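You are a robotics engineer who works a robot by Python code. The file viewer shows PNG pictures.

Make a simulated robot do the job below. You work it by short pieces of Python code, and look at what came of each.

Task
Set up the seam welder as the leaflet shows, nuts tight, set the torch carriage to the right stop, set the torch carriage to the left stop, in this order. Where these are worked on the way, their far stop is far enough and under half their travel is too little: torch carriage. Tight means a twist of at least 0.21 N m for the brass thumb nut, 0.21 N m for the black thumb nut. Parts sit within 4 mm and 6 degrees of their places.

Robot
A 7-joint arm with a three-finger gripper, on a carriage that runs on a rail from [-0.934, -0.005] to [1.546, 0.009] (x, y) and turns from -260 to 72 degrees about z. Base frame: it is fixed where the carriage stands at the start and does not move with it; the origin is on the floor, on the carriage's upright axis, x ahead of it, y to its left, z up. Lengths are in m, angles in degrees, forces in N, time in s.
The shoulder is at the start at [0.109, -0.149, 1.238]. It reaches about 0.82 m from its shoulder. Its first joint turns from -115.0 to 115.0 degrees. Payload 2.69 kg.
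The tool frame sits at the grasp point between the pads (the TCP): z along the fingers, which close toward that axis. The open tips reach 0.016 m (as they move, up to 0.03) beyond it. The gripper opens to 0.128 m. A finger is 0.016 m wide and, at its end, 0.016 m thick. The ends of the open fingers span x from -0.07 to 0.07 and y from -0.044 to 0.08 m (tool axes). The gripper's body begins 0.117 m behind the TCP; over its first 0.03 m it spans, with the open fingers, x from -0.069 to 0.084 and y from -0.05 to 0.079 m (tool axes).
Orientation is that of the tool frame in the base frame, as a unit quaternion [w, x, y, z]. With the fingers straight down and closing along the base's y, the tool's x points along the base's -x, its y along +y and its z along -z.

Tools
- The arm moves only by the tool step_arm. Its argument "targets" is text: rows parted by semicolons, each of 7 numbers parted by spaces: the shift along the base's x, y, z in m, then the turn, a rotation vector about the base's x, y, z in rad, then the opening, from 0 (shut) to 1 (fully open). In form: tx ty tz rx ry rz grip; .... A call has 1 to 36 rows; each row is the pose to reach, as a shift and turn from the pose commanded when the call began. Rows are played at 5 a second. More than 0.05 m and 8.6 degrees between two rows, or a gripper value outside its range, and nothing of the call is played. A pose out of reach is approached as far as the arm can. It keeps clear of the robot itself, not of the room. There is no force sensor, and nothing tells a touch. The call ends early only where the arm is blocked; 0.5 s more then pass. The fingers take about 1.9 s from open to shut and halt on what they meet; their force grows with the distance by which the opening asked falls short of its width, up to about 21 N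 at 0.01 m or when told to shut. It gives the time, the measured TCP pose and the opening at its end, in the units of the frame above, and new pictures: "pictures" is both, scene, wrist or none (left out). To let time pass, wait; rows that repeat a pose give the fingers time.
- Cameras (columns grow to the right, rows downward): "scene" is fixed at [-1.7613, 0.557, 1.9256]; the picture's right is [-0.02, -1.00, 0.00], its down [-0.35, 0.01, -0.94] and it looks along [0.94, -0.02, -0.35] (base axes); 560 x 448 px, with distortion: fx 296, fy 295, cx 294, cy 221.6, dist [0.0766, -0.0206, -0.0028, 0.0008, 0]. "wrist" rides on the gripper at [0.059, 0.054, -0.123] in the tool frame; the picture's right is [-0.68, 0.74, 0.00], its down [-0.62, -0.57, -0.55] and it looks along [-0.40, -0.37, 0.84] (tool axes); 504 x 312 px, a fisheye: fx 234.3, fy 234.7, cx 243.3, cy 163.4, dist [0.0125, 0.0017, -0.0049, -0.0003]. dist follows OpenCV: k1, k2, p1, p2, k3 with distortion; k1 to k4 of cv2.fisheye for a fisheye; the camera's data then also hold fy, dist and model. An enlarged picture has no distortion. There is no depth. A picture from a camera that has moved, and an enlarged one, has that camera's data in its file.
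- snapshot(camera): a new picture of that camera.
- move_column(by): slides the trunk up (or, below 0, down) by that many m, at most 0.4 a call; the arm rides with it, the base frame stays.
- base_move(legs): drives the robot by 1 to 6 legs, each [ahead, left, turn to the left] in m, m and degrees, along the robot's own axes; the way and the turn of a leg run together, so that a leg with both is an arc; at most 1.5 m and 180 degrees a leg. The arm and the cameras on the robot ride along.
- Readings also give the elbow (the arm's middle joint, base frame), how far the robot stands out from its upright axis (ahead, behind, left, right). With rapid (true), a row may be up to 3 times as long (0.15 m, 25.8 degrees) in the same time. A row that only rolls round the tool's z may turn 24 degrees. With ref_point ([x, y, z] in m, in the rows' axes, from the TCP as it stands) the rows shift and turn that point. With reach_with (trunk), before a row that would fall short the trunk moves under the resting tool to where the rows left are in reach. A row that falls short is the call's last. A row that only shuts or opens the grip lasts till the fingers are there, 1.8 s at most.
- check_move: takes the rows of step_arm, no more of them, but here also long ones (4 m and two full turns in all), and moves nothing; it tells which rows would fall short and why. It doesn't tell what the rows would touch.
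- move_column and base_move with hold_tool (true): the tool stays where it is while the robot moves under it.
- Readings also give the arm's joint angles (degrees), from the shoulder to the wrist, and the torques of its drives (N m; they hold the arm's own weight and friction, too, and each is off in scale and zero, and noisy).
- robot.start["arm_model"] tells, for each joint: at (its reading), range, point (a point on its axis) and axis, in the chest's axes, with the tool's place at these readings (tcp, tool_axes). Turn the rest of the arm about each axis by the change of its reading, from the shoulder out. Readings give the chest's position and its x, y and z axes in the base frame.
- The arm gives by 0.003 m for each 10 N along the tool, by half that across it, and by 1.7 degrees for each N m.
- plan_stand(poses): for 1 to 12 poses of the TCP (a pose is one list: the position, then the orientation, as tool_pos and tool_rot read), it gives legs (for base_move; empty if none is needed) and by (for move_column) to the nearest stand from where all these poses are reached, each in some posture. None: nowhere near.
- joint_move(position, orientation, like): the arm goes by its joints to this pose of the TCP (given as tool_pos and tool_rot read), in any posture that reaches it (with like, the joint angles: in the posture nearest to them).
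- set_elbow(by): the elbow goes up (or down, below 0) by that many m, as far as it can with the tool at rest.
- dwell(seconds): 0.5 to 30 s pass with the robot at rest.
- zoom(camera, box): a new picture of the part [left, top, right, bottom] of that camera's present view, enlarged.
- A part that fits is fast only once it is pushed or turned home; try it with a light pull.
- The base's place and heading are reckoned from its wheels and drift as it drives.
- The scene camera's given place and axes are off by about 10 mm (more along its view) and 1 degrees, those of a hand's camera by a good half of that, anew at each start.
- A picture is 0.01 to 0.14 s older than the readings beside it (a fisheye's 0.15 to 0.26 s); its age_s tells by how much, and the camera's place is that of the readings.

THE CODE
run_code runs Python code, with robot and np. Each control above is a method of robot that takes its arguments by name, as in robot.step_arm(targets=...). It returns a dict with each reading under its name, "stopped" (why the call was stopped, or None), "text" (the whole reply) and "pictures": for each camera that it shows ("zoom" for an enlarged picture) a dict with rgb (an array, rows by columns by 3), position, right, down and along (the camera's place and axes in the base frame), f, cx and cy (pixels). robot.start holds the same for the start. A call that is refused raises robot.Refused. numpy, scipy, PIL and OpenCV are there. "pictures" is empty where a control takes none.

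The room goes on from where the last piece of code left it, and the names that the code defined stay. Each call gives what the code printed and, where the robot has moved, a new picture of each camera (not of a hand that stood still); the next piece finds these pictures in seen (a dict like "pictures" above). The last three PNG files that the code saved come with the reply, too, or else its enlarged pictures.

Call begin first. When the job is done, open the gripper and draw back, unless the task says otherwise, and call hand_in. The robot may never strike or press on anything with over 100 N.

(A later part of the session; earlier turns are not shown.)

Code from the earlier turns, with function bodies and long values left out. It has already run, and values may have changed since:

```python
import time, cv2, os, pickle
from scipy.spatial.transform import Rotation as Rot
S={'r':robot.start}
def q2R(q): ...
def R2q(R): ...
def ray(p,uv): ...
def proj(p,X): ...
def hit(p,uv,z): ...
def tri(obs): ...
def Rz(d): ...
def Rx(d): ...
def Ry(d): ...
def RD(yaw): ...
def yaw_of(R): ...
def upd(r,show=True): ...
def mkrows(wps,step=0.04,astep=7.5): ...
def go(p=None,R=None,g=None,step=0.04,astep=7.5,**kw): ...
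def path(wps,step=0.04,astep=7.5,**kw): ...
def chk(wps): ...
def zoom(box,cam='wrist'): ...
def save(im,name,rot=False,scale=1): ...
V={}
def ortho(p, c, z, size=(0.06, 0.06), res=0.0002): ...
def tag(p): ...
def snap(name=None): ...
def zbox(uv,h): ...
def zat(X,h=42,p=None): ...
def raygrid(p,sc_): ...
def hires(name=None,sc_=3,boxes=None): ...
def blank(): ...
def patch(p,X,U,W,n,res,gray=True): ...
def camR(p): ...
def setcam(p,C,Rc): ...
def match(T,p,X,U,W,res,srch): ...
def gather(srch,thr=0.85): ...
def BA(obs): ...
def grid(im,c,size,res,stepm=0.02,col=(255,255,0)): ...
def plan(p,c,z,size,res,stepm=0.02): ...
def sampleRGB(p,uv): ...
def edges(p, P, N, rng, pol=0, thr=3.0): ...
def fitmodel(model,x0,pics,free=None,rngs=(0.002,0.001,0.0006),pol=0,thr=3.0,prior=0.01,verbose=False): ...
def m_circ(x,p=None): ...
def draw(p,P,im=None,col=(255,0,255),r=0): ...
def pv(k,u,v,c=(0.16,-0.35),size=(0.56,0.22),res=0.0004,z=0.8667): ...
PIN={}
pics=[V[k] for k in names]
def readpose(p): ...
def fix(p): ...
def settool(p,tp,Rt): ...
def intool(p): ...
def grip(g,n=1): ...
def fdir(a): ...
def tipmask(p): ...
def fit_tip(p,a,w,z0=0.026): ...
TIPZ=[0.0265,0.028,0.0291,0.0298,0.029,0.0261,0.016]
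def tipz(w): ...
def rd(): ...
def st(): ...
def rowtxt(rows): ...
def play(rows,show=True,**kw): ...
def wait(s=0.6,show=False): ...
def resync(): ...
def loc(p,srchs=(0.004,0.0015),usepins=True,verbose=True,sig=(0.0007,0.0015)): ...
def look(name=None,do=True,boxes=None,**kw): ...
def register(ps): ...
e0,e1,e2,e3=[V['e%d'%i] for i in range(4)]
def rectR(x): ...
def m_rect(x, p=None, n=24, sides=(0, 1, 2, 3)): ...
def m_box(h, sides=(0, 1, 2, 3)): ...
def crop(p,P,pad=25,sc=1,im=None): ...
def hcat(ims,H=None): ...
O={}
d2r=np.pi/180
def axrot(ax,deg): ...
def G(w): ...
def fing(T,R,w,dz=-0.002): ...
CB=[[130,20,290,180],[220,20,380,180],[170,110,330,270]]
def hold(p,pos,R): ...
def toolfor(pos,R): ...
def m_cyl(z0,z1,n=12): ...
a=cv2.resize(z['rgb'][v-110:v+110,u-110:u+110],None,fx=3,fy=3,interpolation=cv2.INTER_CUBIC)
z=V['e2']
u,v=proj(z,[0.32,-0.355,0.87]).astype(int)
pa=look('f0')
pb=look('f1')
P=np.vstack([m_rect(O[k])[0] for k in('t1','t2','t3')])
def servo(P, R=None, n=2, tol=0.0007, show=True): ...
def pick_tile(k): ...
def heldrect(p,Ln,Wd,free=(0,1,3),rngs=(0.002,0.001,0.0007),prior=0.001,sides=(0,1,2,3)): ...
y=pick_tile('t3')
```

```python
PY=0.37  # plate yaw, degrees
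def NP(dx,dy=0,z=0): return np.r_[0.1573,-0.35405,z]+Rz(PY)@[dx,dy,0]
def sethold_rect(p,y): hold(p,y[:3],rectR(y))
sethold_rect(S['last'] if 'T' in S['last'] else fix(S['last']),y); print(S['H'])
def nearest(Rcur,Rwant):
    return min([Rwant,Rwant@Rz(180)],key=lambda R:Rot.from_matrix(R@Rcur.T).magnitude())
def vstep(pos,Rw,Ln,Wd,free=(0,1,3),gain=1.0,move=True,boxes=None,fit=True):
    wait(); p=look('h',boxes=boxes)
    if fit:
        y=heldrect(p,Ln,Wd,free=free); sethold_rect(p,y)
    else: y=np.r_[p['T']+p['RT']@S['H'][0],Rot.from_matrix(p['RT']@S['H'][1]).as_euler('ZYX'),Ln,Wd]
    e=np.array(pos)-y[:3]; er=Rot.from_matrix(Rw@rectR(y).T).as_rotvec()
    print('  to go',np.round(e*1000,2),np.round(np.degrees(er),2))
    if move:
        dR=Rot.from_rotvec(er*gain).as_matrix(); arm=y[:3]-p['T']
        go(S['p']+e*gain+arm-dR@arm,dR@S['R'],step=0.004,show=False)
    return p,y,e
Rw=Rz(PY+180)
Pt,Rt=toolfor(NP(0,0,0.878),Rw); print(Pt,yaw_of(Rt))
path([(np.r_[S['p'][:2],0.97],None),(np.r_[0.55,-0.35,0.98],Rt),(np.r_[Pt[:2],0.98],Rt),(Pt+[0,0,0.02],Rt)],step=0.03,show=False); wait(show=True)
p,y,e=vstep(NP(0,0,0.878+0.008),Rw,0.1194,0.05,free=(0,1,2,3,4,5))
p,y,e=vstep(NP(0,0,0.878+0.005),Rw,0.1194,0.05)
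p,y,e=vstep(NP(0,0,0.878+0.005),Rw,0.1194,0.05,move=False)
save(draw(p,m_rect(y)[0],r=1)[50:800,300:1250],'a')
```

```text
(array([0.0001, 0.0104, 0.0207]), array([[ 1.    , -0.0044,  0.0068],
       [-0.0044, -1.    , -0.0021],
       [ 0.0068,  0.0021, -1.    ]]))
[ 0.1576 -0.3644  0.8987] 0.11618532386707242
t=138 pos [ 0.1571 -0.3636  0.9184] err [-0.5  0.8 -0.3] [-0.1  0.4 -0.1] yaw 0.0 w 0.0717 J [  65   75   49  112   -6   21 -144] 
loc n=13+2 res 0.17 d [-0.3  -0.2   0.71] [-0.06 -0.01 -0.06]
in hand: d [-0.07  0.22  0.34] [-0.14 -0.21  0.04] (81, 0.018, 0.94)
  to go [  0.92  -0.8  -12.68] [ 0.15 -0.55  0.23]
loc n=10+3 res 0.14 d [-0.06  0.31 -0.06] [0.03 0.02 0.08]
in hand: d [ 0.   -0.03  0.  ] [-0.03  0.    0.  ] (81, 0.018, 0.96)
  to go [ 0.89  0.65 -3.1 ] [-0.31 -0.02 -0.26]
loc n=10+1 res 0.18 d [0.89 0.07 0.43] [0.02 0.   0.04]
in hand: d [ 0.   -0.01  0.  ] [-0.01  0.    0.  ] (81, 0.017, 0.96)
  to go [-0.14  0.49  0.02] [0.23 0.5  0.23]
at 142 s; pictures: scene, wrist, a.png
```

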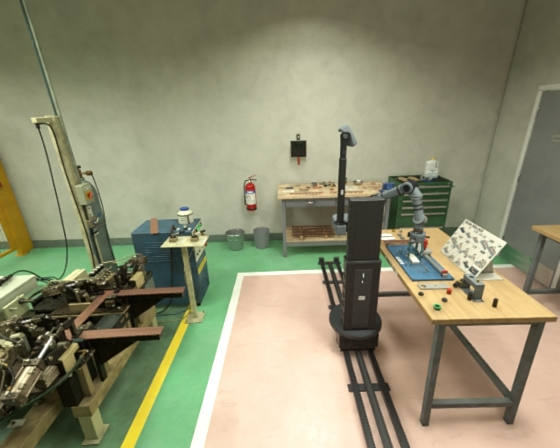

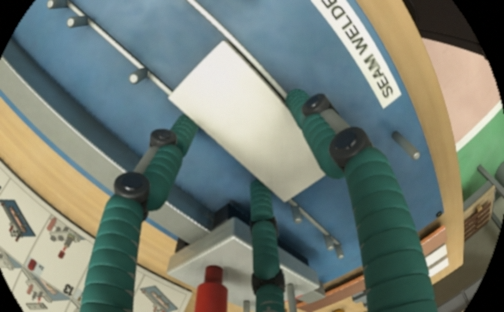

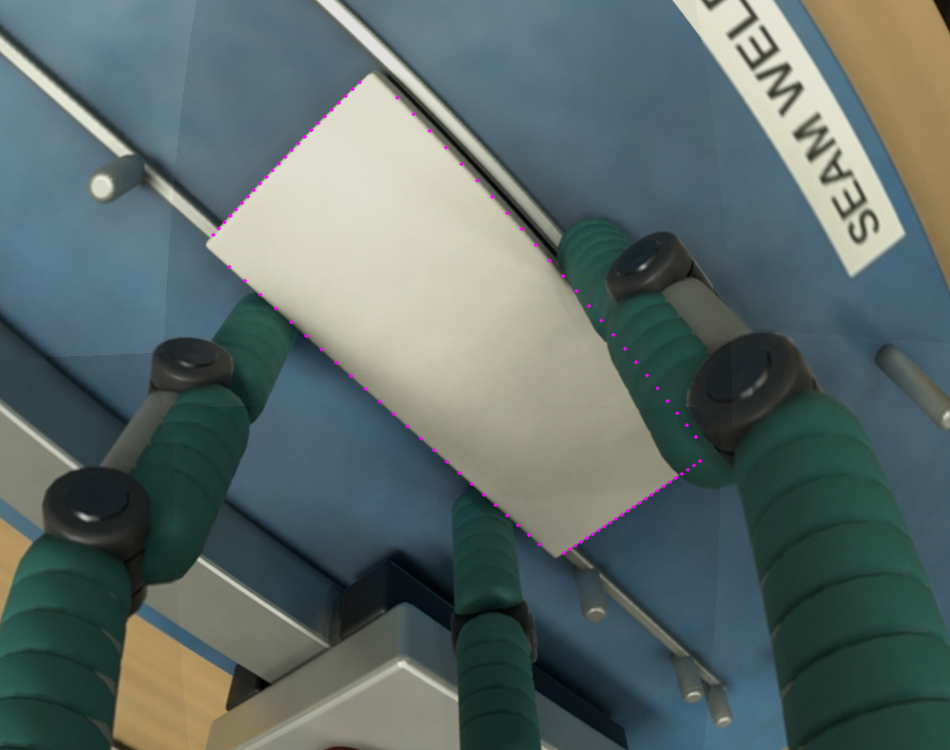

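```python
go(S['p']+[0,0.0006,-0.0048],step=0.002,show=False)
p,y,e=vstep(NP(0,0.0003,0.878),Rw,0.1194,0.05,move=False,free=(0,1,2,3,4,5))
if abs(e[2])<0.0012:
    for w in (0.068,0.074,0.080): grip(G(w),2)
    wait(); p=look('h'); y=fitmodel(m_rect,np.r_[NP(0,0,0.878),np.radians(PY),0,0,0.1194,0.05],[p],free=[0,1,2,3,4,5]); print(y[:3]-NP(0,0,0.878),np.degrees(y[3:6]),fitmodel.info)
    go(S['p']+[0,0,0.03],step=0.01)
save(draw(p,m_rect(y)[0],r=1)[100:700,400:1150],'a')
```

```text
loc n=10+1 res 0.23 d [-0.38  0.15 -0.85] [-0.05 -0.01  0.02]
in hand: d [0.01 0.06 0.17] [-0.04 -0.17  0.03] (80, 0.014, 0.99)
  to go [-1.45  0.34 -0.78] [0.25 0.27 0.28]
loc n=11+2 res 0.26 d [-0.34  0.15 -0.89] [-0.05 -0.03  0.03]
[0.0014 0.0003 0.0006] [ 0.222  -0.036   0.0961] (94, 0.015, 0.99)
t=147 pos [ 0.1573 -0.3638  0.9279] err [-1.9  0.1 -0.3] [-0.1  0.1  0.1] yaw 0.1 w 0.0798 J [  66   75   47  113   -5   23 -147]
at 147 s; pictures: scene, wrist, a.png
```

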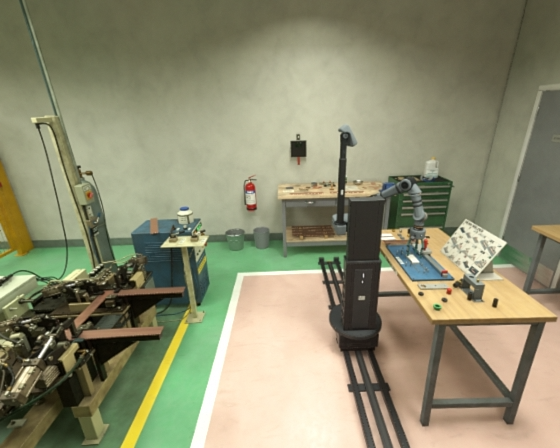

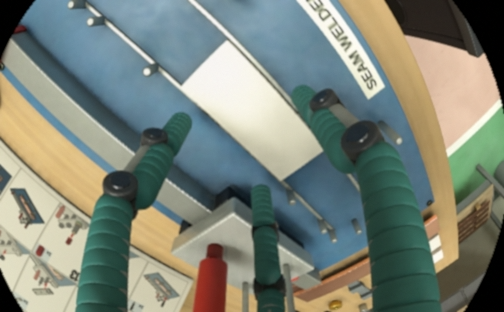

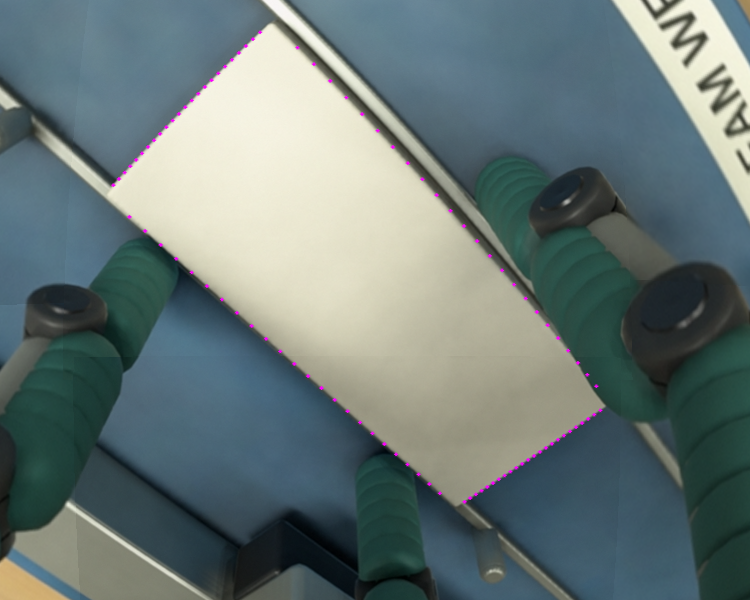

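```python
def seetile(p,dx,free=(0,1,2,3),z=0.878,Ln=0.1194,rngs=(0.003,0.0015,0.0008),sides=(0,1,2,3)):
    x=fitmodel(lambda x,q:m_rect(x,sides=sides),np.r_[NP(dx,0,z),np.radians(PY),0,0,Ln,0.05],p if isinstance(p,list) else [p],free=list(free),rngs=rngs)
    d=Rz(-PY)@(x[:3]-NP(0,0,0)); print('part at dx %.1f dy %.1f z %.1f yaw %.2f'%(d[0]*1000,d[1]*1000,d[2]*1000,np.degrees(x[3])-PY),np.round(np.degrees(x[4:6]),2),fitmodel.info); return x
zp=0.866+0.003+tipz(0.012)
path([(NP(0.03,0.0,0.95),None,G(0.012)),(NP(0.085,0,0.95),RD(-90+PY))],show=False); grip(G(0.012)); 
go(NP(0.085,0,zp),step=0.012,show=False); wait(show=True)
go(NP(-0.040,0.0005,zp),step=0.006,show=False); wait(show=True)
p=look('h'); x=seetile(p,-0.115,free=(0,1,3),sides=(1,2,3)); print(Rz(-PY)@(p['T']-NP(0,0,0)))
save(draw(p,m_rect(x)[0],r=1)[100:700,350:1150],'a')
```

```text
t=153 pos [ 0.2409 -0.3551  0.8974] err [-1.4 -1.6  0.5] [ 0.1  0.1 -0.1] yaw -89.7 w 0.0122 J [ 48  86  51 116  -4  14 -46] 
t=158 pos [ 0.1169 -0.3543  0.8978] err [-0.4 -0.5  0.9] [ 0.1  0.1 -0. ] yaw -89.6 w 0.0122 J [ 65  80  55 103  -7  25 -62] 
loc n=5+2 res 0.10 d [ 0.15  0.76 -0.27] [-0.14 -0.01  0.08]
part at dx -116.7 dy 0.4 z 878.0 yaw -0.08 [0. 0.] (45, 0.032, 0.98)
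[-0.0403  0.0008  0.8975]
at 158 s; pictures: scene, wrist, a.png
```

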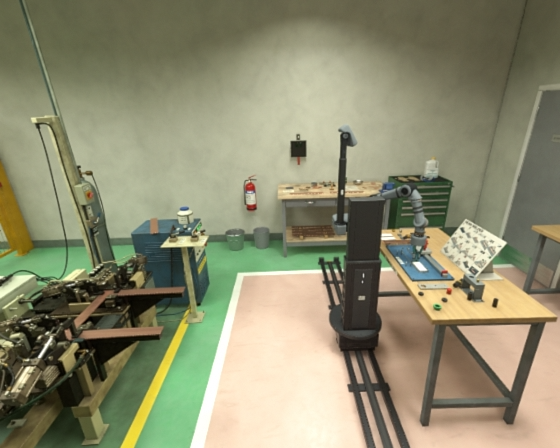

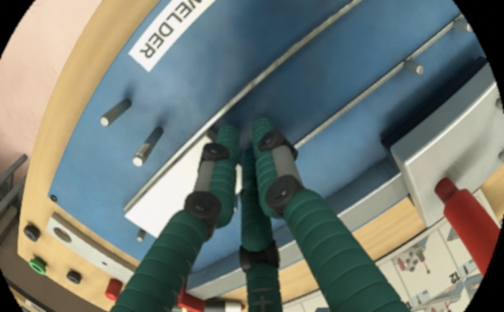

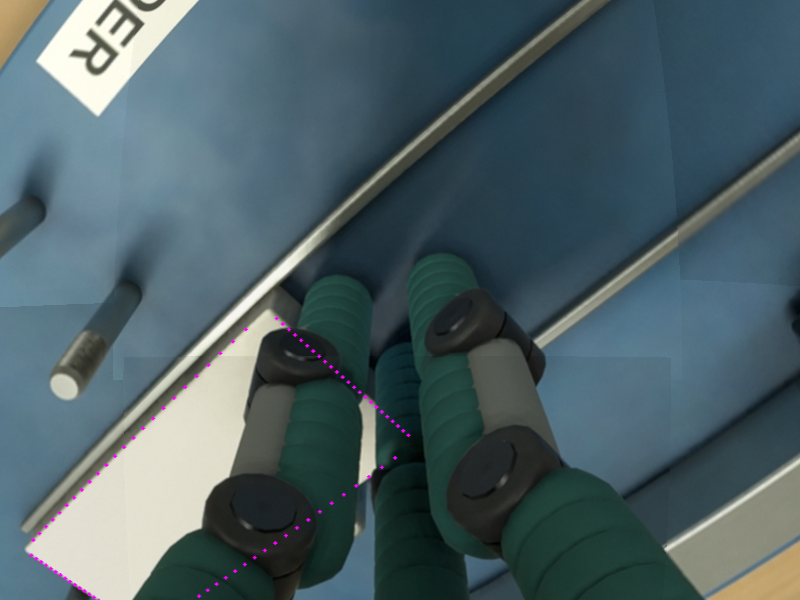

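```python
go(S['p']+[-0.0048,0,0],step=0.0015,show=False); wait(show=True)
go(S['p']+[0.006,0,0],step=0.003,show=False); go(S['p']+[0,0,0.07],step=0.02,show=False)
go(NP(-0.06,0,0.98),RD(-60),G(0.083),show=False); wait(); p=look('h'); x=seetile(p,-0.1205,free=(0,1,2,3))
path([(np.r_[0.55,-0.33,0.98],RD(-89))],show=False)
y=pick_tile('t2'); sethold_rect(fix(S['last']),y)
```

```text
t=159 pos [ 0.1122 -0.3538  0.8972] err [-0.3  0.   0.3] [ 0.1  0.1 -0. ] yaw -89.6 w 0.0122 J [ 66  80  56 102  -7  26 -62] 
loc n=11+8 res 0.19 d [0.73 1.57 0.22] [ 0.05 -0.06  0.01]
part at dx -119.8 dy 0.4 z 878.4 yaw 0.01 [0. 0.] (78, 0.051, 0.83)
t=168 pos [ 0.616  -0.3078  0.9123] err [-2.2  0.2  0.2] [ 0.2 -0.2  0.1] yaw -89.0 w 0.0834 J [  6  66  47 122  -2  12  13] 
seen [-0.0012  0.0009] (93, 0.054, 0.72)
t=170 pos [ 0.6177 -0.3072  0.8826] err [-0.8 -0.   0.5] [ 0.2 -0.2  0.1] yaw -89.0 w 0.0834 J [  5  66  53 120   0   8  14] 
t=172 pos [ 0.6179 -0.3073  0.8828] err [-0.6 -0.1  0.7] [ 0.2 -0.2  0.1] yaw -89.0 w 0.0717 J [  5  66  53 120   0   8  14] 
held [ 0.6284 -0.3068  0.8622  1.5896  0.      0.      0.1194  0.05  ] (82, 0.038, 0.72)
(array([0.0002, 0.0105, 0.0206]), array([[ 1.    , -0.0021,  0.0043],
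       [-0.0021, -1.    ,  0.0034],
       [ 0.0043, -0.0035, -1.    ]]))
t=174 pos [ 0.6172 -0.3077  0.9113] err [-1.3 -0.5 -0.8] [ 0.2 -0.2  0.1] yaw -89.0 w 0.0717 J [  6  66  48 122  -2  12  14] 
in hand: d [-0.02 -0.04  0.12] [ 0.1   0.27 -0.11] (81, 0.024, 0.98)
at 174 s; pictures: scene, wrist, a.png
```

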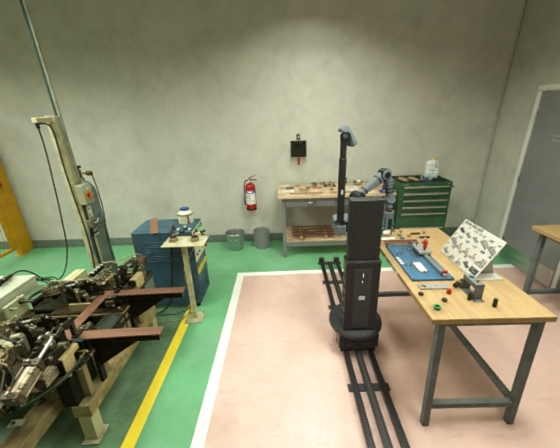

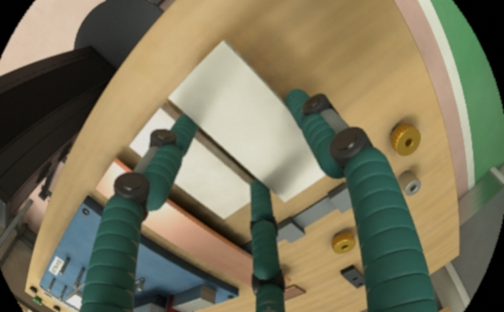

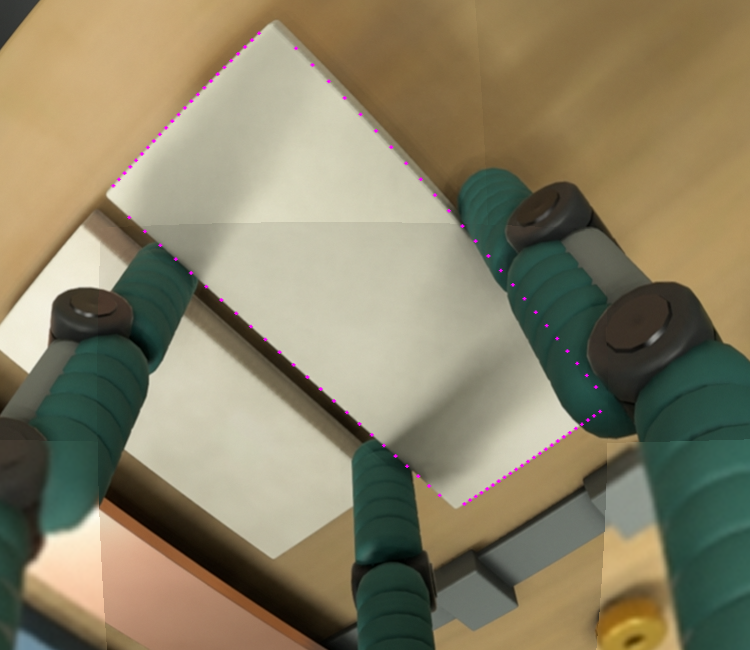

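```python
def place_tile(dx,dy=0.0003):
    Rw=Rz(PY+180)
    Pt,Rt=toolfor(NP(dx,dy,0.878),Rw)
    path([(np.r_[S['p'][:2],0.97],None),(np.r_[0.50,-0.35,0.98],Rt),(np.r_[Pt[:2],0.98],Rt),(Pt+[0,0,0.02],Rt)],step=0.03,show=False); wait(show=True)
    return Rw
Rw=place_tile(0.02)
p,y,e=vstep(NP(0.02,0.0003,0.878+0.008),Rw,0.1194,0.05,free=(0,1,2,3,4,5))
p,y,e=vstep(NP(0.02,0.0003,0.878+0.004),Rw,0.1194,0.05,gain=0.8)
p,y,e=vstep(NP(0.02,0.0003,0.878+0.004),Rw,0.1194,0.05,move=False)
if abs(e[1])<0.0008:
    go(S['p']+[0,e[1]*0.7,e[2]-0.0038],step=0.002,show=False)
    p,y,e=vstep(NP(0.02,0.0003,0.878),Rw,0.1194,0.05,move=False,free=(0,1,2,3,4,5))
    if abs(e[2])<0.0012:
        for w in (0.068,0.074,0.080): grip(G(w),2)
        go(S['p']+[0,0,0.04],step=0.01,show=False); wait(); p=look('h'); y=seetile(p,0.02,free=(0,1,2,3,4,5))
save(draw(p,m_rect(y)[0],r=1)[0:700,300:1150],'a')
```

```text
t=181 pos [ 0.1766 -0.3647  0.9176] err [-1.  -0.6 -0.9] [-0.2  0.3 -0.2] yaw -0.1 w 0.0717 J [  72   65   46  122   -6   13 -137] 
loc n=11+3 res 0.13 d [ 0.16  0.9  -0.1 ] [-0.07 -0.04  0.01]
in hand: d [-0.1   0.22  0.22] [-0.11 -0.09  0.01] (80, 0.022, 0.94)
  to go [  1.05  -0.46 -11.19] [ 0.2  -0.39  0.23]
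loc n=7+2 res 0.16 d [ 0.17 -0.   -0.42] [-0.03  0.03 -0.11]
in hand: d [ 0.01 -0.02  0.  ] [-0.03  0.    0.  ] (80, 0.014, 0.98)
  to go [ 0.15  0.31 -4.65] [-0.25  0.1   0.25]
loc n=7+1 res 0.15 d [ 0.05  1.96 -1.41] [-0.04  0.06  0.03]
in hand: d [ 0.   -0.01  0.  ] [-0.02  0.    0.  ] (81, 0.015, 0.96)
  to go [ 0.44 -0.24 -1.46] [-0.25  0.18 -0.25]
loc n=7+0 res 0.12 d [0.19 1.   0.05] [-0.06  0.07 -0.  ]
in hand: d [-0.    0.03  0.11] [-0.01 -0.08  0.02] (80, 0.014, 0.98)
  to go [ 0.47 -0.38 -4.12] [-0.72  0.16 -0.17]
at 186 s; pictures: scene, wrist, a.png
```

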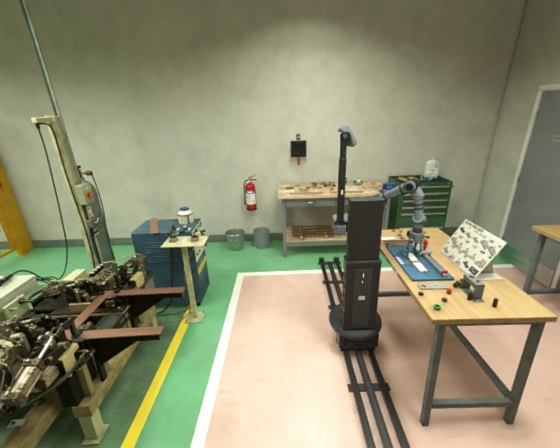

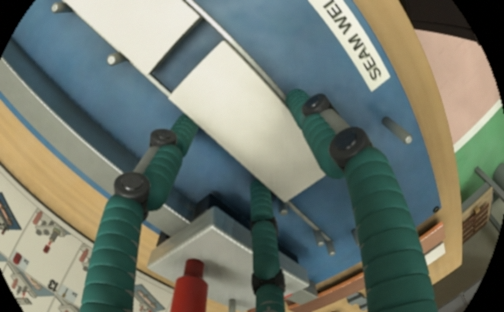

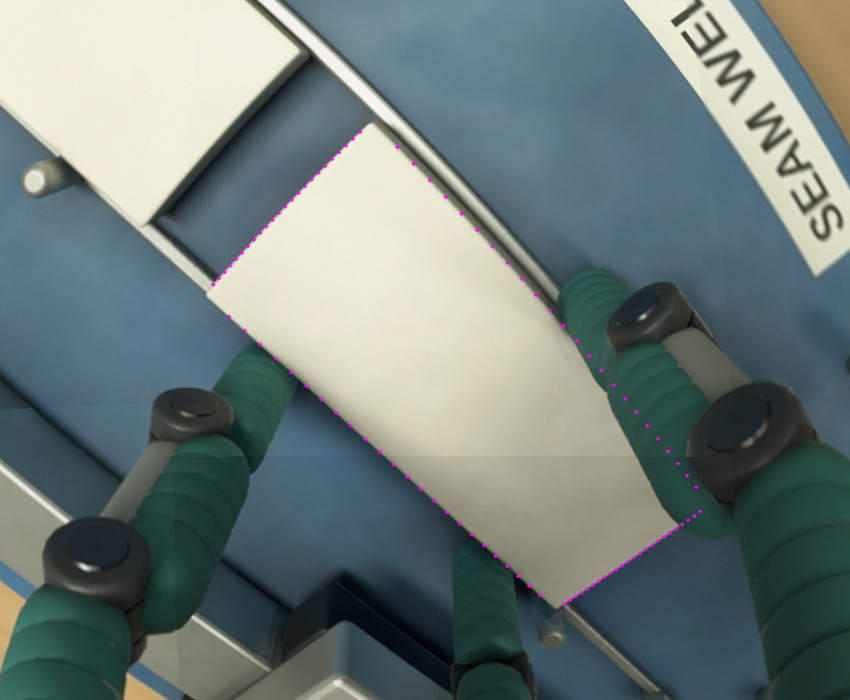

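```python
st(); print(S['r']['joint torques'])
go(S['p']+[0,0,0.004],step=0.002,show=False); wait(show=True); print(S['r']['joint torques'])
go(S['p']+[0,-0.001,0],show=False)
p,y,e=vstep(NP(0.02,-0.0001,0.878),Rw,0.1194,0.05,move=False)
st()
go(S['p']+[0,e[1]*0.5,-0.003],step=0.001,show=False)
p,y,e=vstep(NP(0.02,-0.0001,0.878),Rw,0.1194,0.05,move=False); st(); print(S['r']['joint torques'])
blank()
```

```text
t=186 pos [ 0.177  -0.3652  0.9021] err [-1.8 -0.7  3.8] [ 0.8 -0.1 -0.1] yaw 0.5 w 0.0717 J [  72   64   50  120   -7   13 -136] 
[0.4, -0.13, -10.23, -1.04, 0.03, -0.19, -0.15]
t=187 pos [ 0.1768 -0.3656  0.9021] err [-2.  -1.1 -0.2] [ 0.5  0.  -0.1] yaw 0.5 w 0.0717 J [  72   64   50  120   -6   12 -137] 
[1.15, 0.08, -12.93, -2.37, -0.18, -0.25, -0.1]
loc n=7+0 res 0.09 d [0.77 0.21 0.47] [ 0.01  0.03 -0.09]
in hand: d [0. 0. 0.] [-0.  0.  0.] (80, 0.013, 0.98)
  to go [-0.17  0.09 -3.55] [-0.21  0.09 -0.23]
t=188 pos [ 0.1771 -0.3651  0.9012] err [-1.7  0.4 -1.1] [ 0.4  0.1 -0.1] yaw 0.5 w 0.0717 J [  72   64   50  120   -5   12 -137] 
loc n=7+0 res 0.10 d [ 1.07  1.12 -0.5 ] [ 0.02  0.02 -0.06]
in hand: d [0. 0. 0.] [-0.01  0.    0.  ] (80, 0.015, 0.98)
  to go [-0.07  0.36 -1.29] [-0.24  0.07 -0.23]
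t=190 pos [ 0.1767 -0.3663  0.8999] err [-2.1 -0.9  0.6] [ 0.4  0.1 -0.1] yaw 0.5 w 0.0717 J [  72   64   50  120   -5   12 -137] 
[0.82, 0.1, -13.54, -2.11, -0.12, -0.14, -0.09]
at 190 s; pictures: scene, wrist
```

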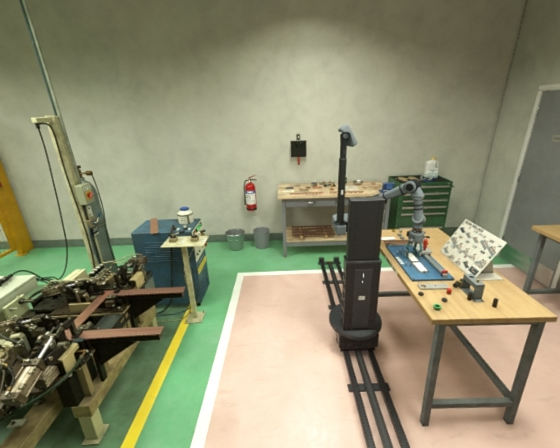

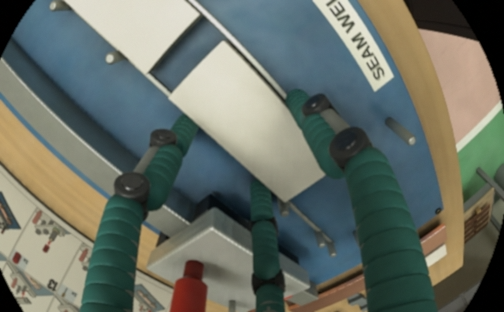

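```python
go(S['p']+[0,0.0002,-0.0008],show=False)
for w in (0.068,0.074,0.080): grip(G(w),2)
go(S['p']+[0,0,0.03],step=0.01,show=False); wait(); p=look('h'); y=seetile(p,0.02,free=(0,1,2,3,4,5))
def tq(): return np.array(S['r']['joint torques'])
def drag(P0,P1,ztop,yaw=0,w=0.016,press=0.0012,step=0.005):
    z=ztop+tipz(w)
    go(np.r_[P0[:2],z+0.02],RD(yaw),show=False); grip(G(w)); 
    go(np.r_[P0[:2],z+0.002],step=0.006,show=False); wait(show=True); t0=tq()
    e=S['p']-rd()[0]; e[2]=0; e*=0.6
    go(np.r_[P0[:2],z-press]+e,step=0.001,show=False); wait(show=True); print('dtq',tq()-t0)
    go(np.r_[P1[:2],z-press]+e,step=step,show=False); wait(show=True); print('dtq',tq()-t0)
    go(S['p']+[0,0,0.004],step=0.002,show=False); go(S['p']+[0,0,0.03],step=0.015,show=False)
drag(NP(0.0),NP(0.104),0.8783,yaw=0)
go(NP(0.06,0,0.97),RD(0),G(0.083),show=False); wait(); p=look('h'); y=seetile(p,0.1205)
save(draw(p,m_rect(y)[0],r=1)[0:700,300:1250],'a')
```

```text
loc n=11+2 res 0.17 d [ 0.17 -0.48  0.77] [ 0.02 -0.03  0.05]
part at dx 20.1 dy -0.2 z 878.4 yaw 0.27 [0.04 0.06] (95, 0.023, 0.98)
t=197 pos [ 0.156  -0.3533  0.9081] err [-1.3  0.8 -0.5] [0.2 0.1 0. ] yaw 0.0 w 0.0159 J [  75   65   48  120   -4   13 -142] 
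t=199 pos [ 0.1561 -0.3535  0.9079] err [-2.   1.   2.5] [0.1 0.1 0. ] yaw 0.0 w 0.0153 J [  75   65   49  120   -4   13 -142] 
dtq [-0.53 -0.52  2.08  0.2   0.07 -0.26  0.03]
t=204 pos [ 0.2577 -0.3548  0.9087] err [-4.4 -1.   3.3] [0.1 0.3 0. ] yaw 0.0 w 0.0154 J [  60   69   47  129   -6    5 -125] 
dtq [-1.25 -0.84  3.99  2.74  0.14  0.71  0.  ]
loc n=10+6 res 0.09 d [ 0.23  0.14 -0.4 ] [-0.1   0.02 -0.01]
part at dx 120.6 dy 0.5 z 877.5 yaw 0.06 [0. 0.] (41, 0.038, 0.95)
at 207 s; pictures: scene, wrist, a.png
```

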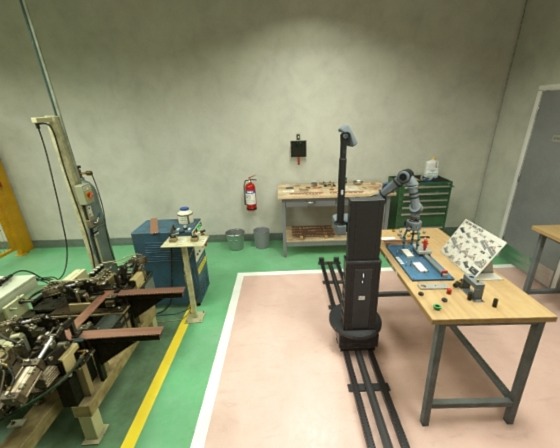

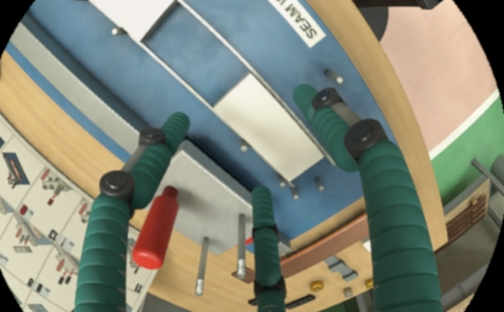

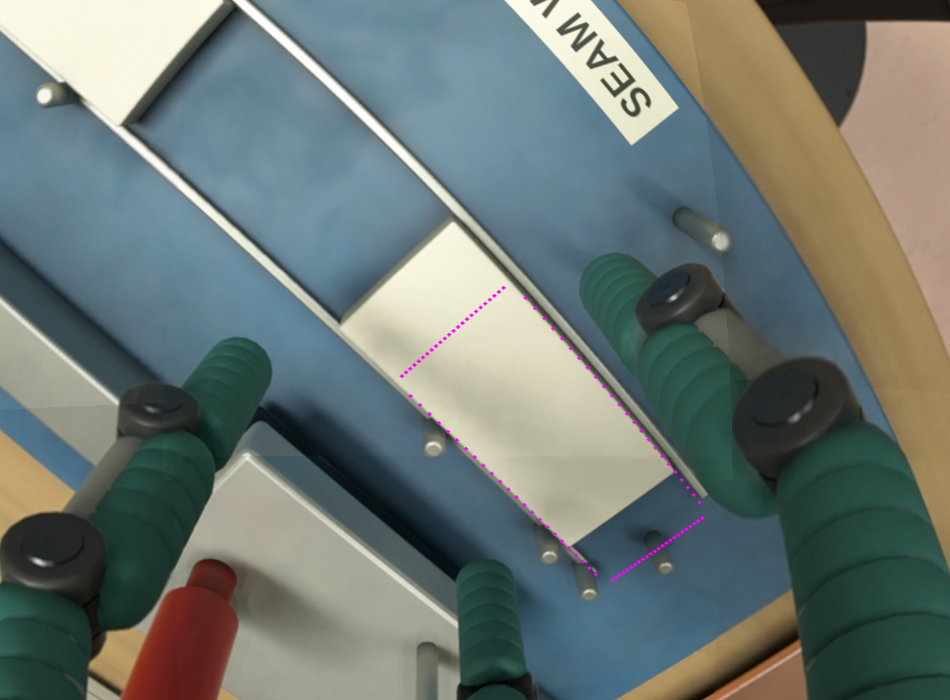

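```python
TIPZ=[z+0.001 for z in TIPZ]
y=seetile(p,0.092,rngs=(0.008,0.004,0.0015,0.0008))
z=zat(NP(0.15,-0.025,0.875),28); z=fix(z); settool(z,p['T'],p['RT'])
save(z['rgb'],'a')
```

```text
part at dx 94.5 dy 0.6 z 878.0 yaw 0.08 [0. 0.] (96, 0.034, 0.97)
at 207 s; pictures: a.png
```

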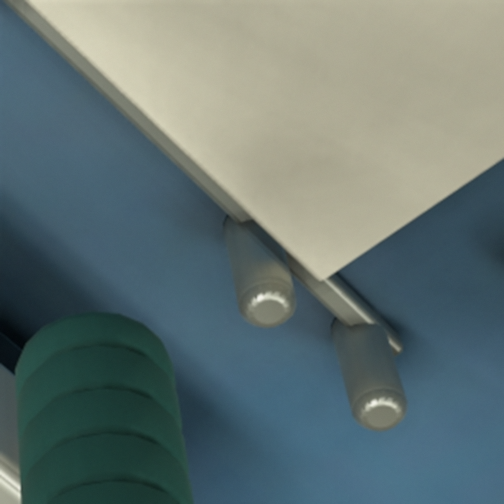

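```python
zp=0.866+0.003+tipz(0.012)
go(NP(0.0,0,0.95),RD(-30+PY),G(0.012),show=False); grip(G(0.012)); 
go(NP(0.0,0,zp),step=0.012,show=False); wait(show=True); t0=tq()
go(NP(0.040,0,zp),step=0.005,show=False); wait(show=True); print(tq()-t0); e=S['p']-rd()[0]
go(NP(0.0465,0,zp),step=0.0015,show=False); wait(show=True); print(tq()-t0)
go(NP(0.0,0,zp),step=0.01,show=False); go(NP(0.0,0,zp),RD(30+PY),show=False)
go(NP(-0.040,0,zp),step=0.008,show=False); wait(show=True); t0=tq()
go(NP(-0.0465,0,zp),step=0.0015,show=False); wait(show=True); print(tq()-t0)
go(NP(-0.02,0,zp),step=0.01,show=False); go(NP(0,0,0.98),RD(-47),G(0.083),show=False); wait(); p=look('h')
yl=seetile(p,0.1205); yr=seetile(p,-0.1205)
save(plan(p,NP(0)[:2],0.878,(0.42,0.11),0.0003,0.02),'a')
```

```text
t=210 pos [ 0.1565 -0.355   0.8972] err [-0.8 -0.9 -0.7] [0.3 0.3 0. ] yaw -29.6 w 0.0126 J [  72   68   51  117   -5   14 -112] 
t=213 pos [ 0.1958 -0.3547  0.8972] err [-1.5 -0.9 -0.7] [0.3 0.2 0. ] yaw -29.6 w 0.0126 J [  66   70   50  121   -5   10 -107] 
[ 0.01  0.03  0.34  0.24  0.02  0.01 -0.02]
t=215 pos [ 0.2035 -0.3544  0.8993] err [-0.3 -0.6  1.4] [0.3 0.2 0. ] yaw -29.6 w 0.0126 J [  65   71   50  122   -5    9 -106] 
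[-0.18 -0.13  0.51  0.5   0.05  0.   -0.01]
t=220 pos [ 0.1159 -0.3553  0.8982] err [-1.4 -1.   0.3] [ 0.2  0.3 -0.1] yaw 30.3 w 0.0126 J [  95   44   46  124   -5   11 -170] 
t=222 pos [ 0.1109 -0.3543  0.897 ] err [ 0.1  0.  -0.9] [ 0.2  0.3 -0.1] yaw 30.3 w 0.0122 J [  96   44   46  124   -4   12 -171] 
[ 1.17  0.23 -0.52 -0.99 -0.02 -0.45 -0.08]
loc n=18+9 res 0.19 d [ 0.44 -0.15 -1.  ] [0.03 0.02 0.02]
part at dx 120.2 dy 0.3 z 878.2 yaw 0.14 [0. 0.] (59, 0.044, 0.85)
part at dx -121.3 dy 0.2 z 878.3 yaw -0.19 [0. 0.] (79, 0.026, 0.96)
at 227 s; pictures: scene, wrist, a.png
```

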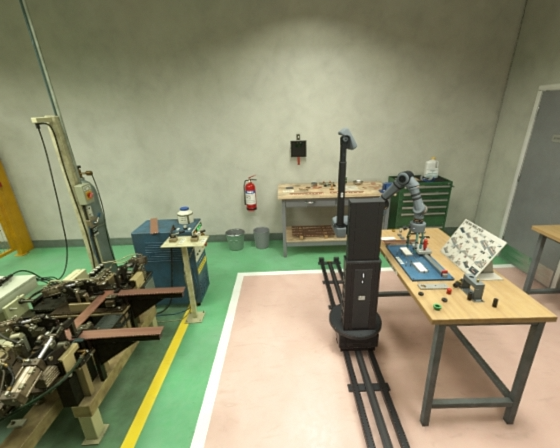

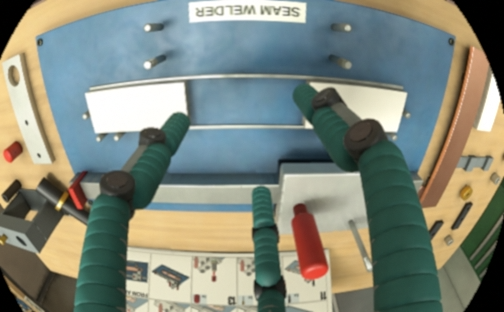

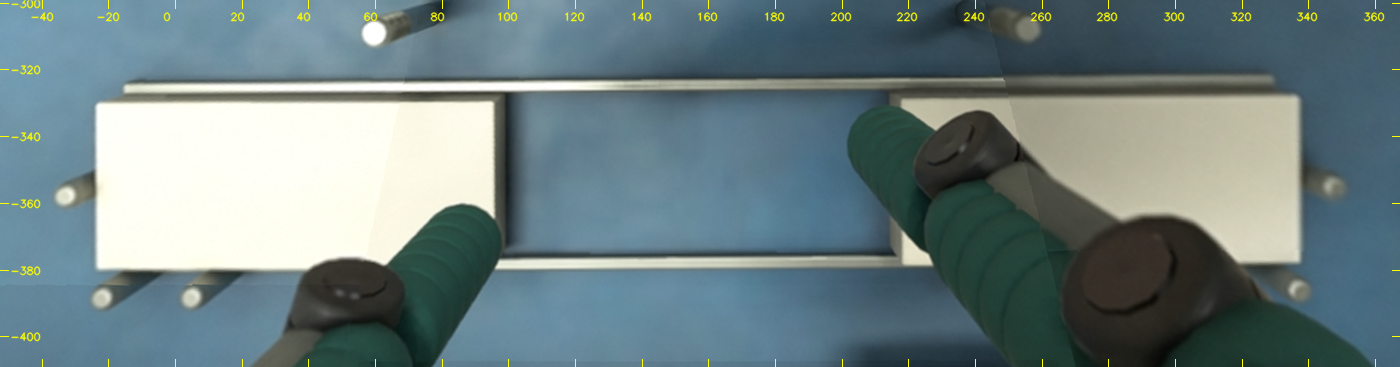

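```python
path([(np.r_[0.52,-0.33,0.98],RD(-89))],show=False)
y=pick_tile('t1'); sethold_rect(fix(S['last']),y)
Rw=Rz(PY+180); Pt,Rt=toolfor(NP(-0.0005,0,0.8783),Rw)
path([(np.r_[S['p'][:2],0.97],None),(np.r_[0.48,-0.35,0.98],Rt),(np.r_[Pt[:2],0.98],Rt),(Pt+[0,0,0.028],Rt)],step=0.03,show=False); wait(show=True)
p,y,e=vstep(NP(-0.0005,-0.0001,0.8783+0.019),Rw,0.1194,0.05,free=(0,1,2,3,4,5))
p,y,e=vstep(NP(-0.0005,-0.0001,0.8783+0.014),Rw,0.1194,0.05,gain=0.8)
p,y,e=vstep(NP(-0.0005,-0.0001,0.8783+0.014),Rw,0.1194,0.05,move=False)
save(draw(p,m_rect(y)[0],r=1)[0:700,300:1150],'a')
```

```text
t=231 pos [ 0.542  -0.3101  0.9132] err [-0.9 -1.   0.1] [0.2 0.  0.2] yaw -88.8 w 0.0828 J [ 16  67  41 134  -1   6   3] 
seen [-0.0016  0.0014] (95, 0.058, 0.97)
t=234 pos [ 0.5398 -0.3079  0.8836] err [-2.1 -0.9  0.5] [0.2 0.  0.2] yaw -88.8 w 0.0828 J [ 15  69  48 132   2   1   3] 
t=236 pos [ 0.5399 -0.308   0.8838] err [-2.  -1.   0.7] [0.2 0.  0.2] yaw -88.8 w 0.0716 J [ 15  69  48 132   2   1   3] 
held [ 0.5505 -0.3081  0.8622  1.5932  0.      0.      0.1194  0.05  ] (81, 0.024, 0.98)
(array([-0.0004,  0.0106,  0.0216]), array([[ 1.    , -0.0017,  0.0035],
       [-0.0017, -1.    ,  0.0006],
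       [ 0.0035, -0.0007, -1.    ]]))
t=238 pos [ 0.542  -0.3062  0.9136] err [0.1 0.8 0.5] [0.2 0.  0.2] yaw -88.8 w 0.0716 J [ 16  68  41 134  -1   6   4] 
in hand: d [-0.2  -0.05 -0.39] [ 0.02  0.33 -0.06] (81, 0.024, 0.98)
t=244 pos [ 0.1551 -0.3653  0.9305] err [-1.5 -0.8  2.2] [0.  0.  0.1] yaw 0.4 w 0.0716 J [  73   66   42  119   -6   21 -143] 
loc n=14+3 res 0.17 d [ 1.92  0.45 -1.5 ] [-0.06 -0.03  0.06]
in hand: d [-0.05  0.26  0.27] [-0.03 -0.1  -0.1 ] (79, 0.027, 0.95)
  to go [-0.21  0.07 -9.94] [ 0.01 -0.21  0.05]
loc n=13+2 res 0.14 d [-0.01  0.51 -0.19] [-0.   -0.02 -0.05]
in hand: d [ 0.05 -0.01  0.  ] [-0.01  0.    0.  ] (71, 0.032, 0.89)
  to go [ 0.56  1.22 -4.45] [ 0.01 -0.2   0.06]
loc n=11+2 res 0.12 d [0.41 1.1  1.57] [ 0.01 -0.    0.06]
in hand: d [-0.01 -0.    0.  ] [0.01 0.   0.  ] (71, 0.032, 0.87)
  to go [ 0.66 -0.15 -0.9 ] [0.06 0.3  0.05]
at 248 s; pictures: scene, wrist, a.png
```

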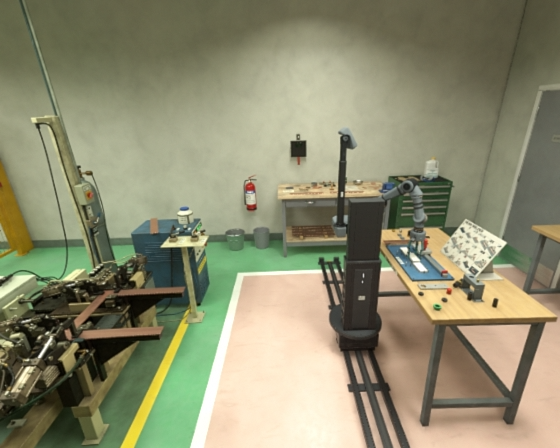

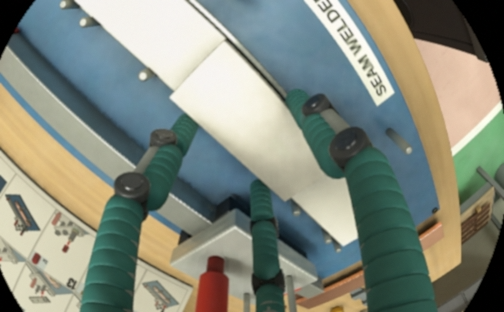

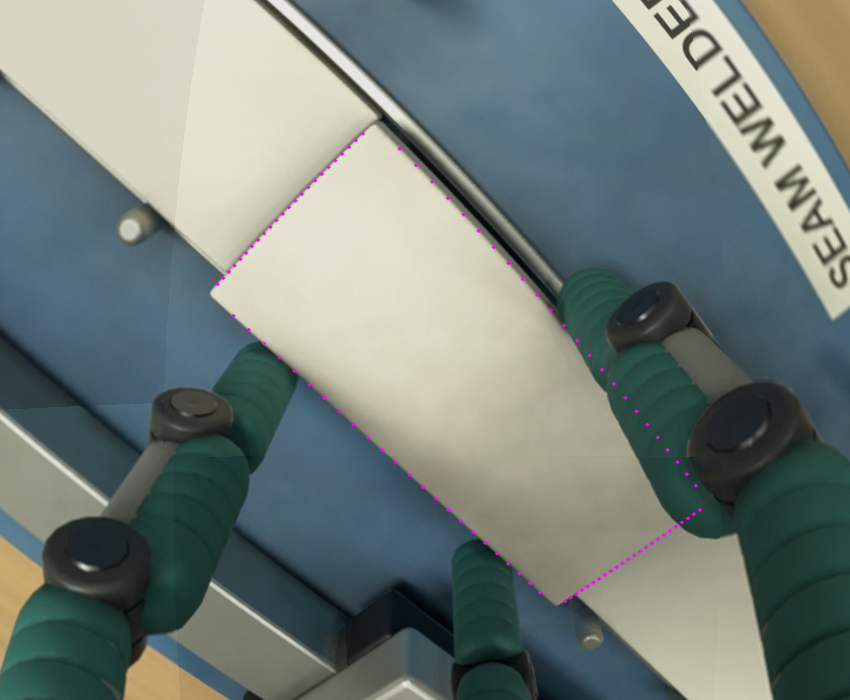

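```python
t0=tq()
go(S['p']+[0.0006,-0.0001,-0.007],step=0.002,show=False)
p,y,e=vstep(NP(-0.0005,-0.0001,0.8783+0.0045),Rw,0.1194,0.05,move=False,fit=False); print(tq()-t0)
if e[2]>-0.005:
    go(S['p']+[e[0]*0.5,e[1]*0.8,e[2]],step=0.002,show=False)
    p,y,e=vstep(NP(-0.0005,-0.0001,0.8783+0.0045),Rw,0.1194,0.05,move=False,fit=False); print(tq()-t0)
    go(S['p']+[0,e[1]*0.7,-0.004],step=0.001,show=False)
    p,y,e=vstep(NP(-0.0005,-0.0001,0.8783),Rw,0.1194,0.05,move=False,fit=False); print(tq()-t0)
save(draw(p,m_rect(y)[0],r=1)[0:700,300:1150],'a')
```

```text
loc n=10+2 res 0.12 d [0.15 0.29 0.  ] [ 0.01 -0.06 -0.08]
  to go [-0.28 -1.24 -3.84] [0.05 0.33 0.03]
[ 0.09 -0.15 -0.18  0.15  0.05  0.   -0.01]
loc n=10+2 res 0.11 d [-0.36  0.07  0.23] [ 0.07 -0.08 -0.09]
  to go [ 0.45 -0.32 -0.06] [0.06 0.29 0.03]
[ 0.24 -0.07 -0.08  0.27  0.08  0.    0.  ]
loc n=10+3 res 0.17 d [ 0.03  1.33 -0.87] [-0.01 -0.05 -0.02]
  to go [ 0.45  0.31 -0.17] [0.03 0.27 0.07]
[ 0.1   0.01  0.22  0.06  0.05 -0.03  0.  ]
at 252 s; pictures: scene, wrist, a.png
```

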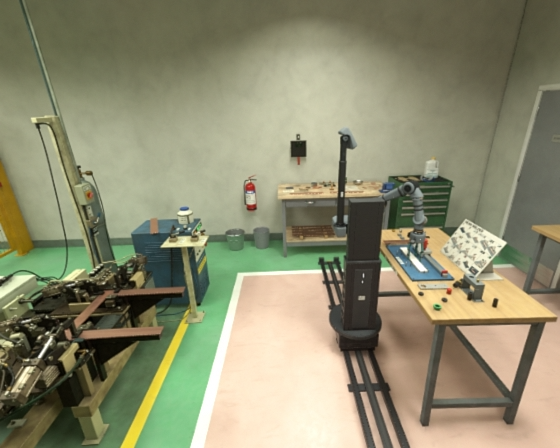

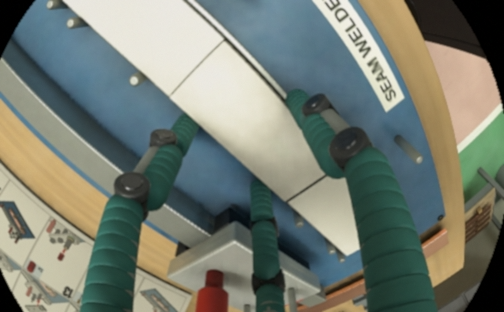

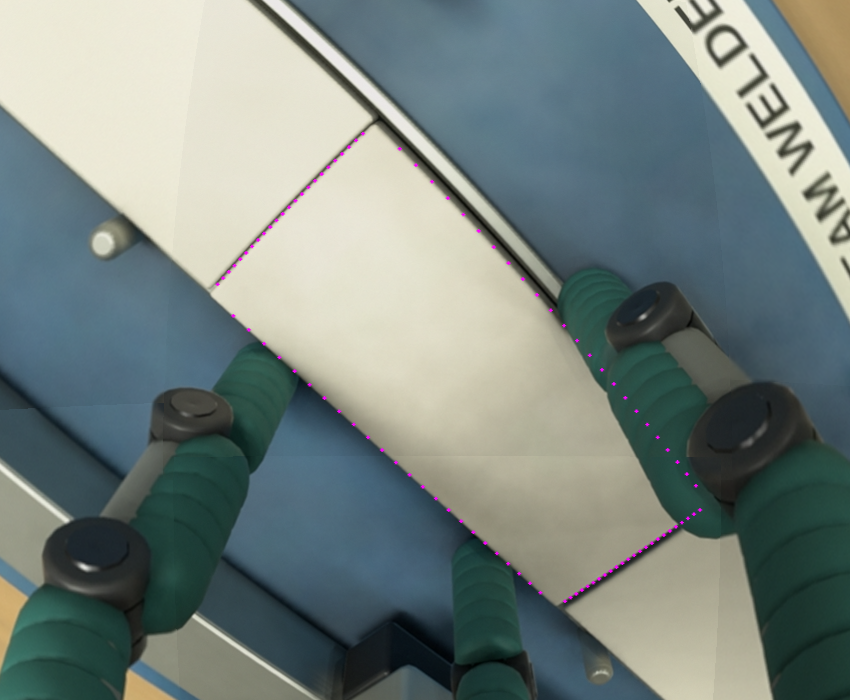

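```python
go(S['p']+[0,0,-0.0003],show=False)
for w in (0.068,0.074,0.080): grip(G(w),2)
go(S['p']+[0,0,0.03],step=0.01,show=False)
path([(np.r_[S['p'][:2],0.99],None,G(0.058)),(np.r_[0.45,-0.36,0.99],RD(-60)),(np.r_[0.4656,-0.5824,0.96],RD(-91.3))],show=False); wait(show=True)
pa=look('g0')
go((0.4656,-0.5824,0.905),step=0.015,show=False); wait(show=True); pb=look('g1')
x=O['tab2'].copy(); x[2]=0.856
for ps in ([pa],[pb],[pa,pb,e0,e1]):
    print(fitmodel(m_rect,x,ps,free=[0,1,3,6,7],rngs=(0.003,0.0015,0.0008)),fitmodel.info)
O['tab2']=fitmodel(m_rect,x,[pb],free=[0,1,3,6,7],rngs=(0.003,0.0015,0.0008))
z=fix(zat(O['tab2'][:3],42)); settool(z,pb['T'],pb['RT'])
P=m_rect(O['tab2'])[0]; im=draw(z,P); draw(z,P-[0,0,0.006],im,(0,255,255))
save(im,'a',scale=1.5)
```

```text
t=260 pos [ 0.4638 -0.5822  0.9619] err [-1.8  0.2  1.9] [-0.1  0.1 -0.1] yaw -91.4 w 0.058 J [ 52  37  56  73 -16  60 -14] 
loc n=3+3 res 0.17 d [ 0.93 -0.41 -1.05] [0.03 0.01 0.02]
t=262 pos [ 0.4654 -0.5835  0.906 ] err [-0.2 -1.1  1. ] [-0.1 -0.1 -0.1] yaw -91.4 w 0.058 J [ 51  38  64  71 -14  52 -12] 
loc: too few 2
[ 0.4663 -0.5815  0.856  -0.0229  0.      0.      0.0488  0.0379] (96, 0.017, 1.0)
[ 0.4669 -0.5826  0.856  -0.0252  0.      0.      0.0487  0.0379] (92, 0.03, 0.99)
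[ 0.4664 -0.5815  0.856  -0.0244  0.      0.      0.0487  0.039 ] (380, 0.185, 0.51)
at 262 s; pictures: scene, wrist, a.png
```

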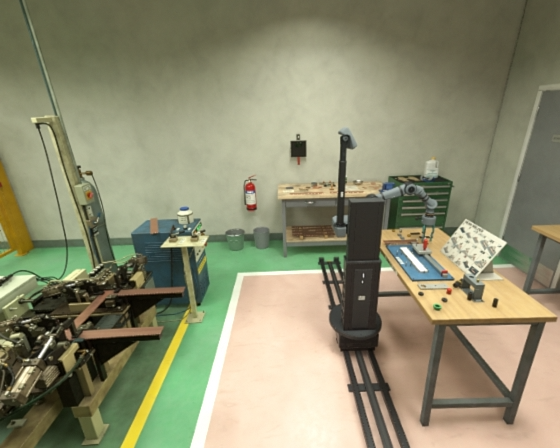

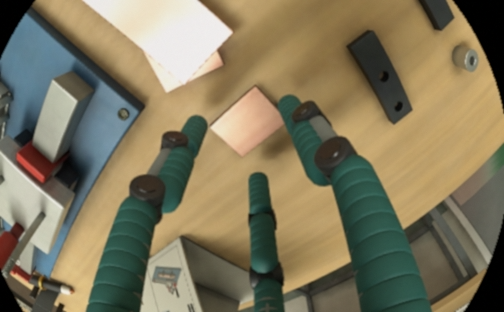

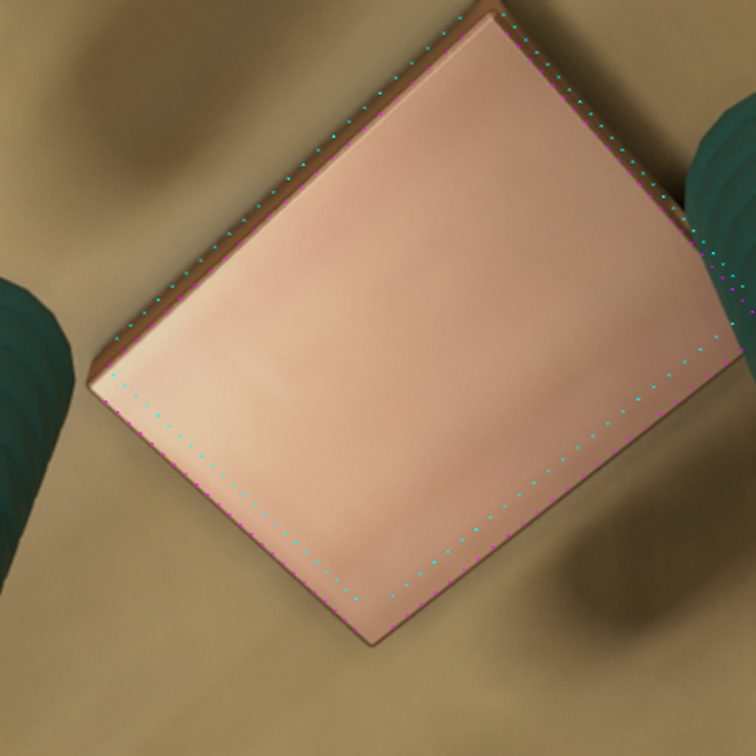

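```python
def relerr(p,P):
    # what to add to the command, so that the tool comes to P (P in the picture's own frame)
    return np.array(P)-p['T']
def pick_flat(x,yaw,wpre,wgrip,bias,zbot,clear=0.0004,hover=0.02,lift=0.02,skip_hover=False,sides=(0,1,2,3)):
    R=RD(yaw); d=R[:,1]; zt=zbot+clear+tipz(wgrip)
    fm=lambda x,p:m_rect(x,sides=sides)
    if not skip_hover:
        go(np.r_[x[:2],zt+hover]-d*bias,R,G(wpre),show=False); grip(G(wpre))
    wait(); p=look('h',do=False,boxes=CB); y=fitmodel(fm,x,[p],free=[0,1,3],rngs=(0.004,0.002,0.0008)); print('seen',np.round((y[:2]-x[:2])*1000,1),np.degrees(y[3]-x[3]).round(1),fitmodel.info)
    P=np.r_[y[:2],zt+0.007]-d*bias
    go(S['p']+relerr(p,P),step=0.006,show=False); wait()
    p=look('h',do=False,boxes=CB); y=fitmodel(fm,y,[p],free=[0,1,3],rngs=(0.003,0.0015,0.0008)); P=np.r_[y[:2],zt]-d*bias; e=relerr(p,P); print('e',np.round(e*1000,1),fitmodel.info); t0=tq()
    go(S['p']+e*[0.7,0.7,1],step=0.002,show=False); wait(show=True); print('dtq',tq()-t0)
    if rd()[0][2]-zt>0.0006 and (tq()-t0)[2]<1.0:
        go(S['p']+[0,0,zt-rd()[0][2]],show=False); wait(show=True); print('dtq',tq()-t0)
    grip(G(wgrip+0.002)); grip(G(wgrip-0.012),3); wait(show=True)
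    p=look('h',do=False,boxes=CB); y=fitmodel(fm,y,[p],free=[0,1,3],rngs=(0.003,0.0015,0.0008)); hold(p,y[:3],rectR(y)); print('held',S['H'][0],fitmodel.info)
    go(S['p']+[0,0,lift],step=0.005,show=False); wait(show=True)
    p=look('h',do=False,boxes=CB); y=heldrect(p,y[6],y[7],free=[0,1,2,3,4,5],sides=sides); sethold_rect(p,y)
    save(draw(p,m_rect(y)[0],r=1)[200:700,450:1100],'a'); return y
y=pick_flat(O['tab2'],-91.3,0.060,0.0486,0.001,0.850,skip_hover=True)
```

```text
seen [-0.  -0.2] 0.0 (92, 0.038, 0.98)
e [ 0.6 -0.5 -5.3] (93, 0.054, 0.97)
t=266 pos [ 0.4657 -0.5815  0.8816] err [-0.8  0.3 -0.3] [-0.1  0.1  0. ] yaw -91.3 w 0.058 J [ 51  38  67  70 -13  49 -11] 
dtq [-0.04  0.07  0.11  0.04  0.01 -0.01  0.01]
t=268 pos [ 0.4657 -0.5815  0.8817] err [-0.8  0.3 -0.2] [-0.1  0.1  0. ] yaw -91.3 w 0.0465 J [ 51  38  67  70 -13  49 -11] 
held [ 0.0001 -0.001   0.0257] (74, 0.046, 0.88)
t=270 pos [ 0.4655 -0.5823  0.9024] err [-1.  -0.5  0.5] [-0.1  0.1  0. ] yaw -91.3 w 0.0465 J [ 51  38  64  71 -14  52 -11] 
in hand: d [-0.26 -0.18 -0.55] [ 0.03 -0.08 -0.11] (73, 0.02, 0.86)
at 270 s; pictures: scene, wrist, a.png
```

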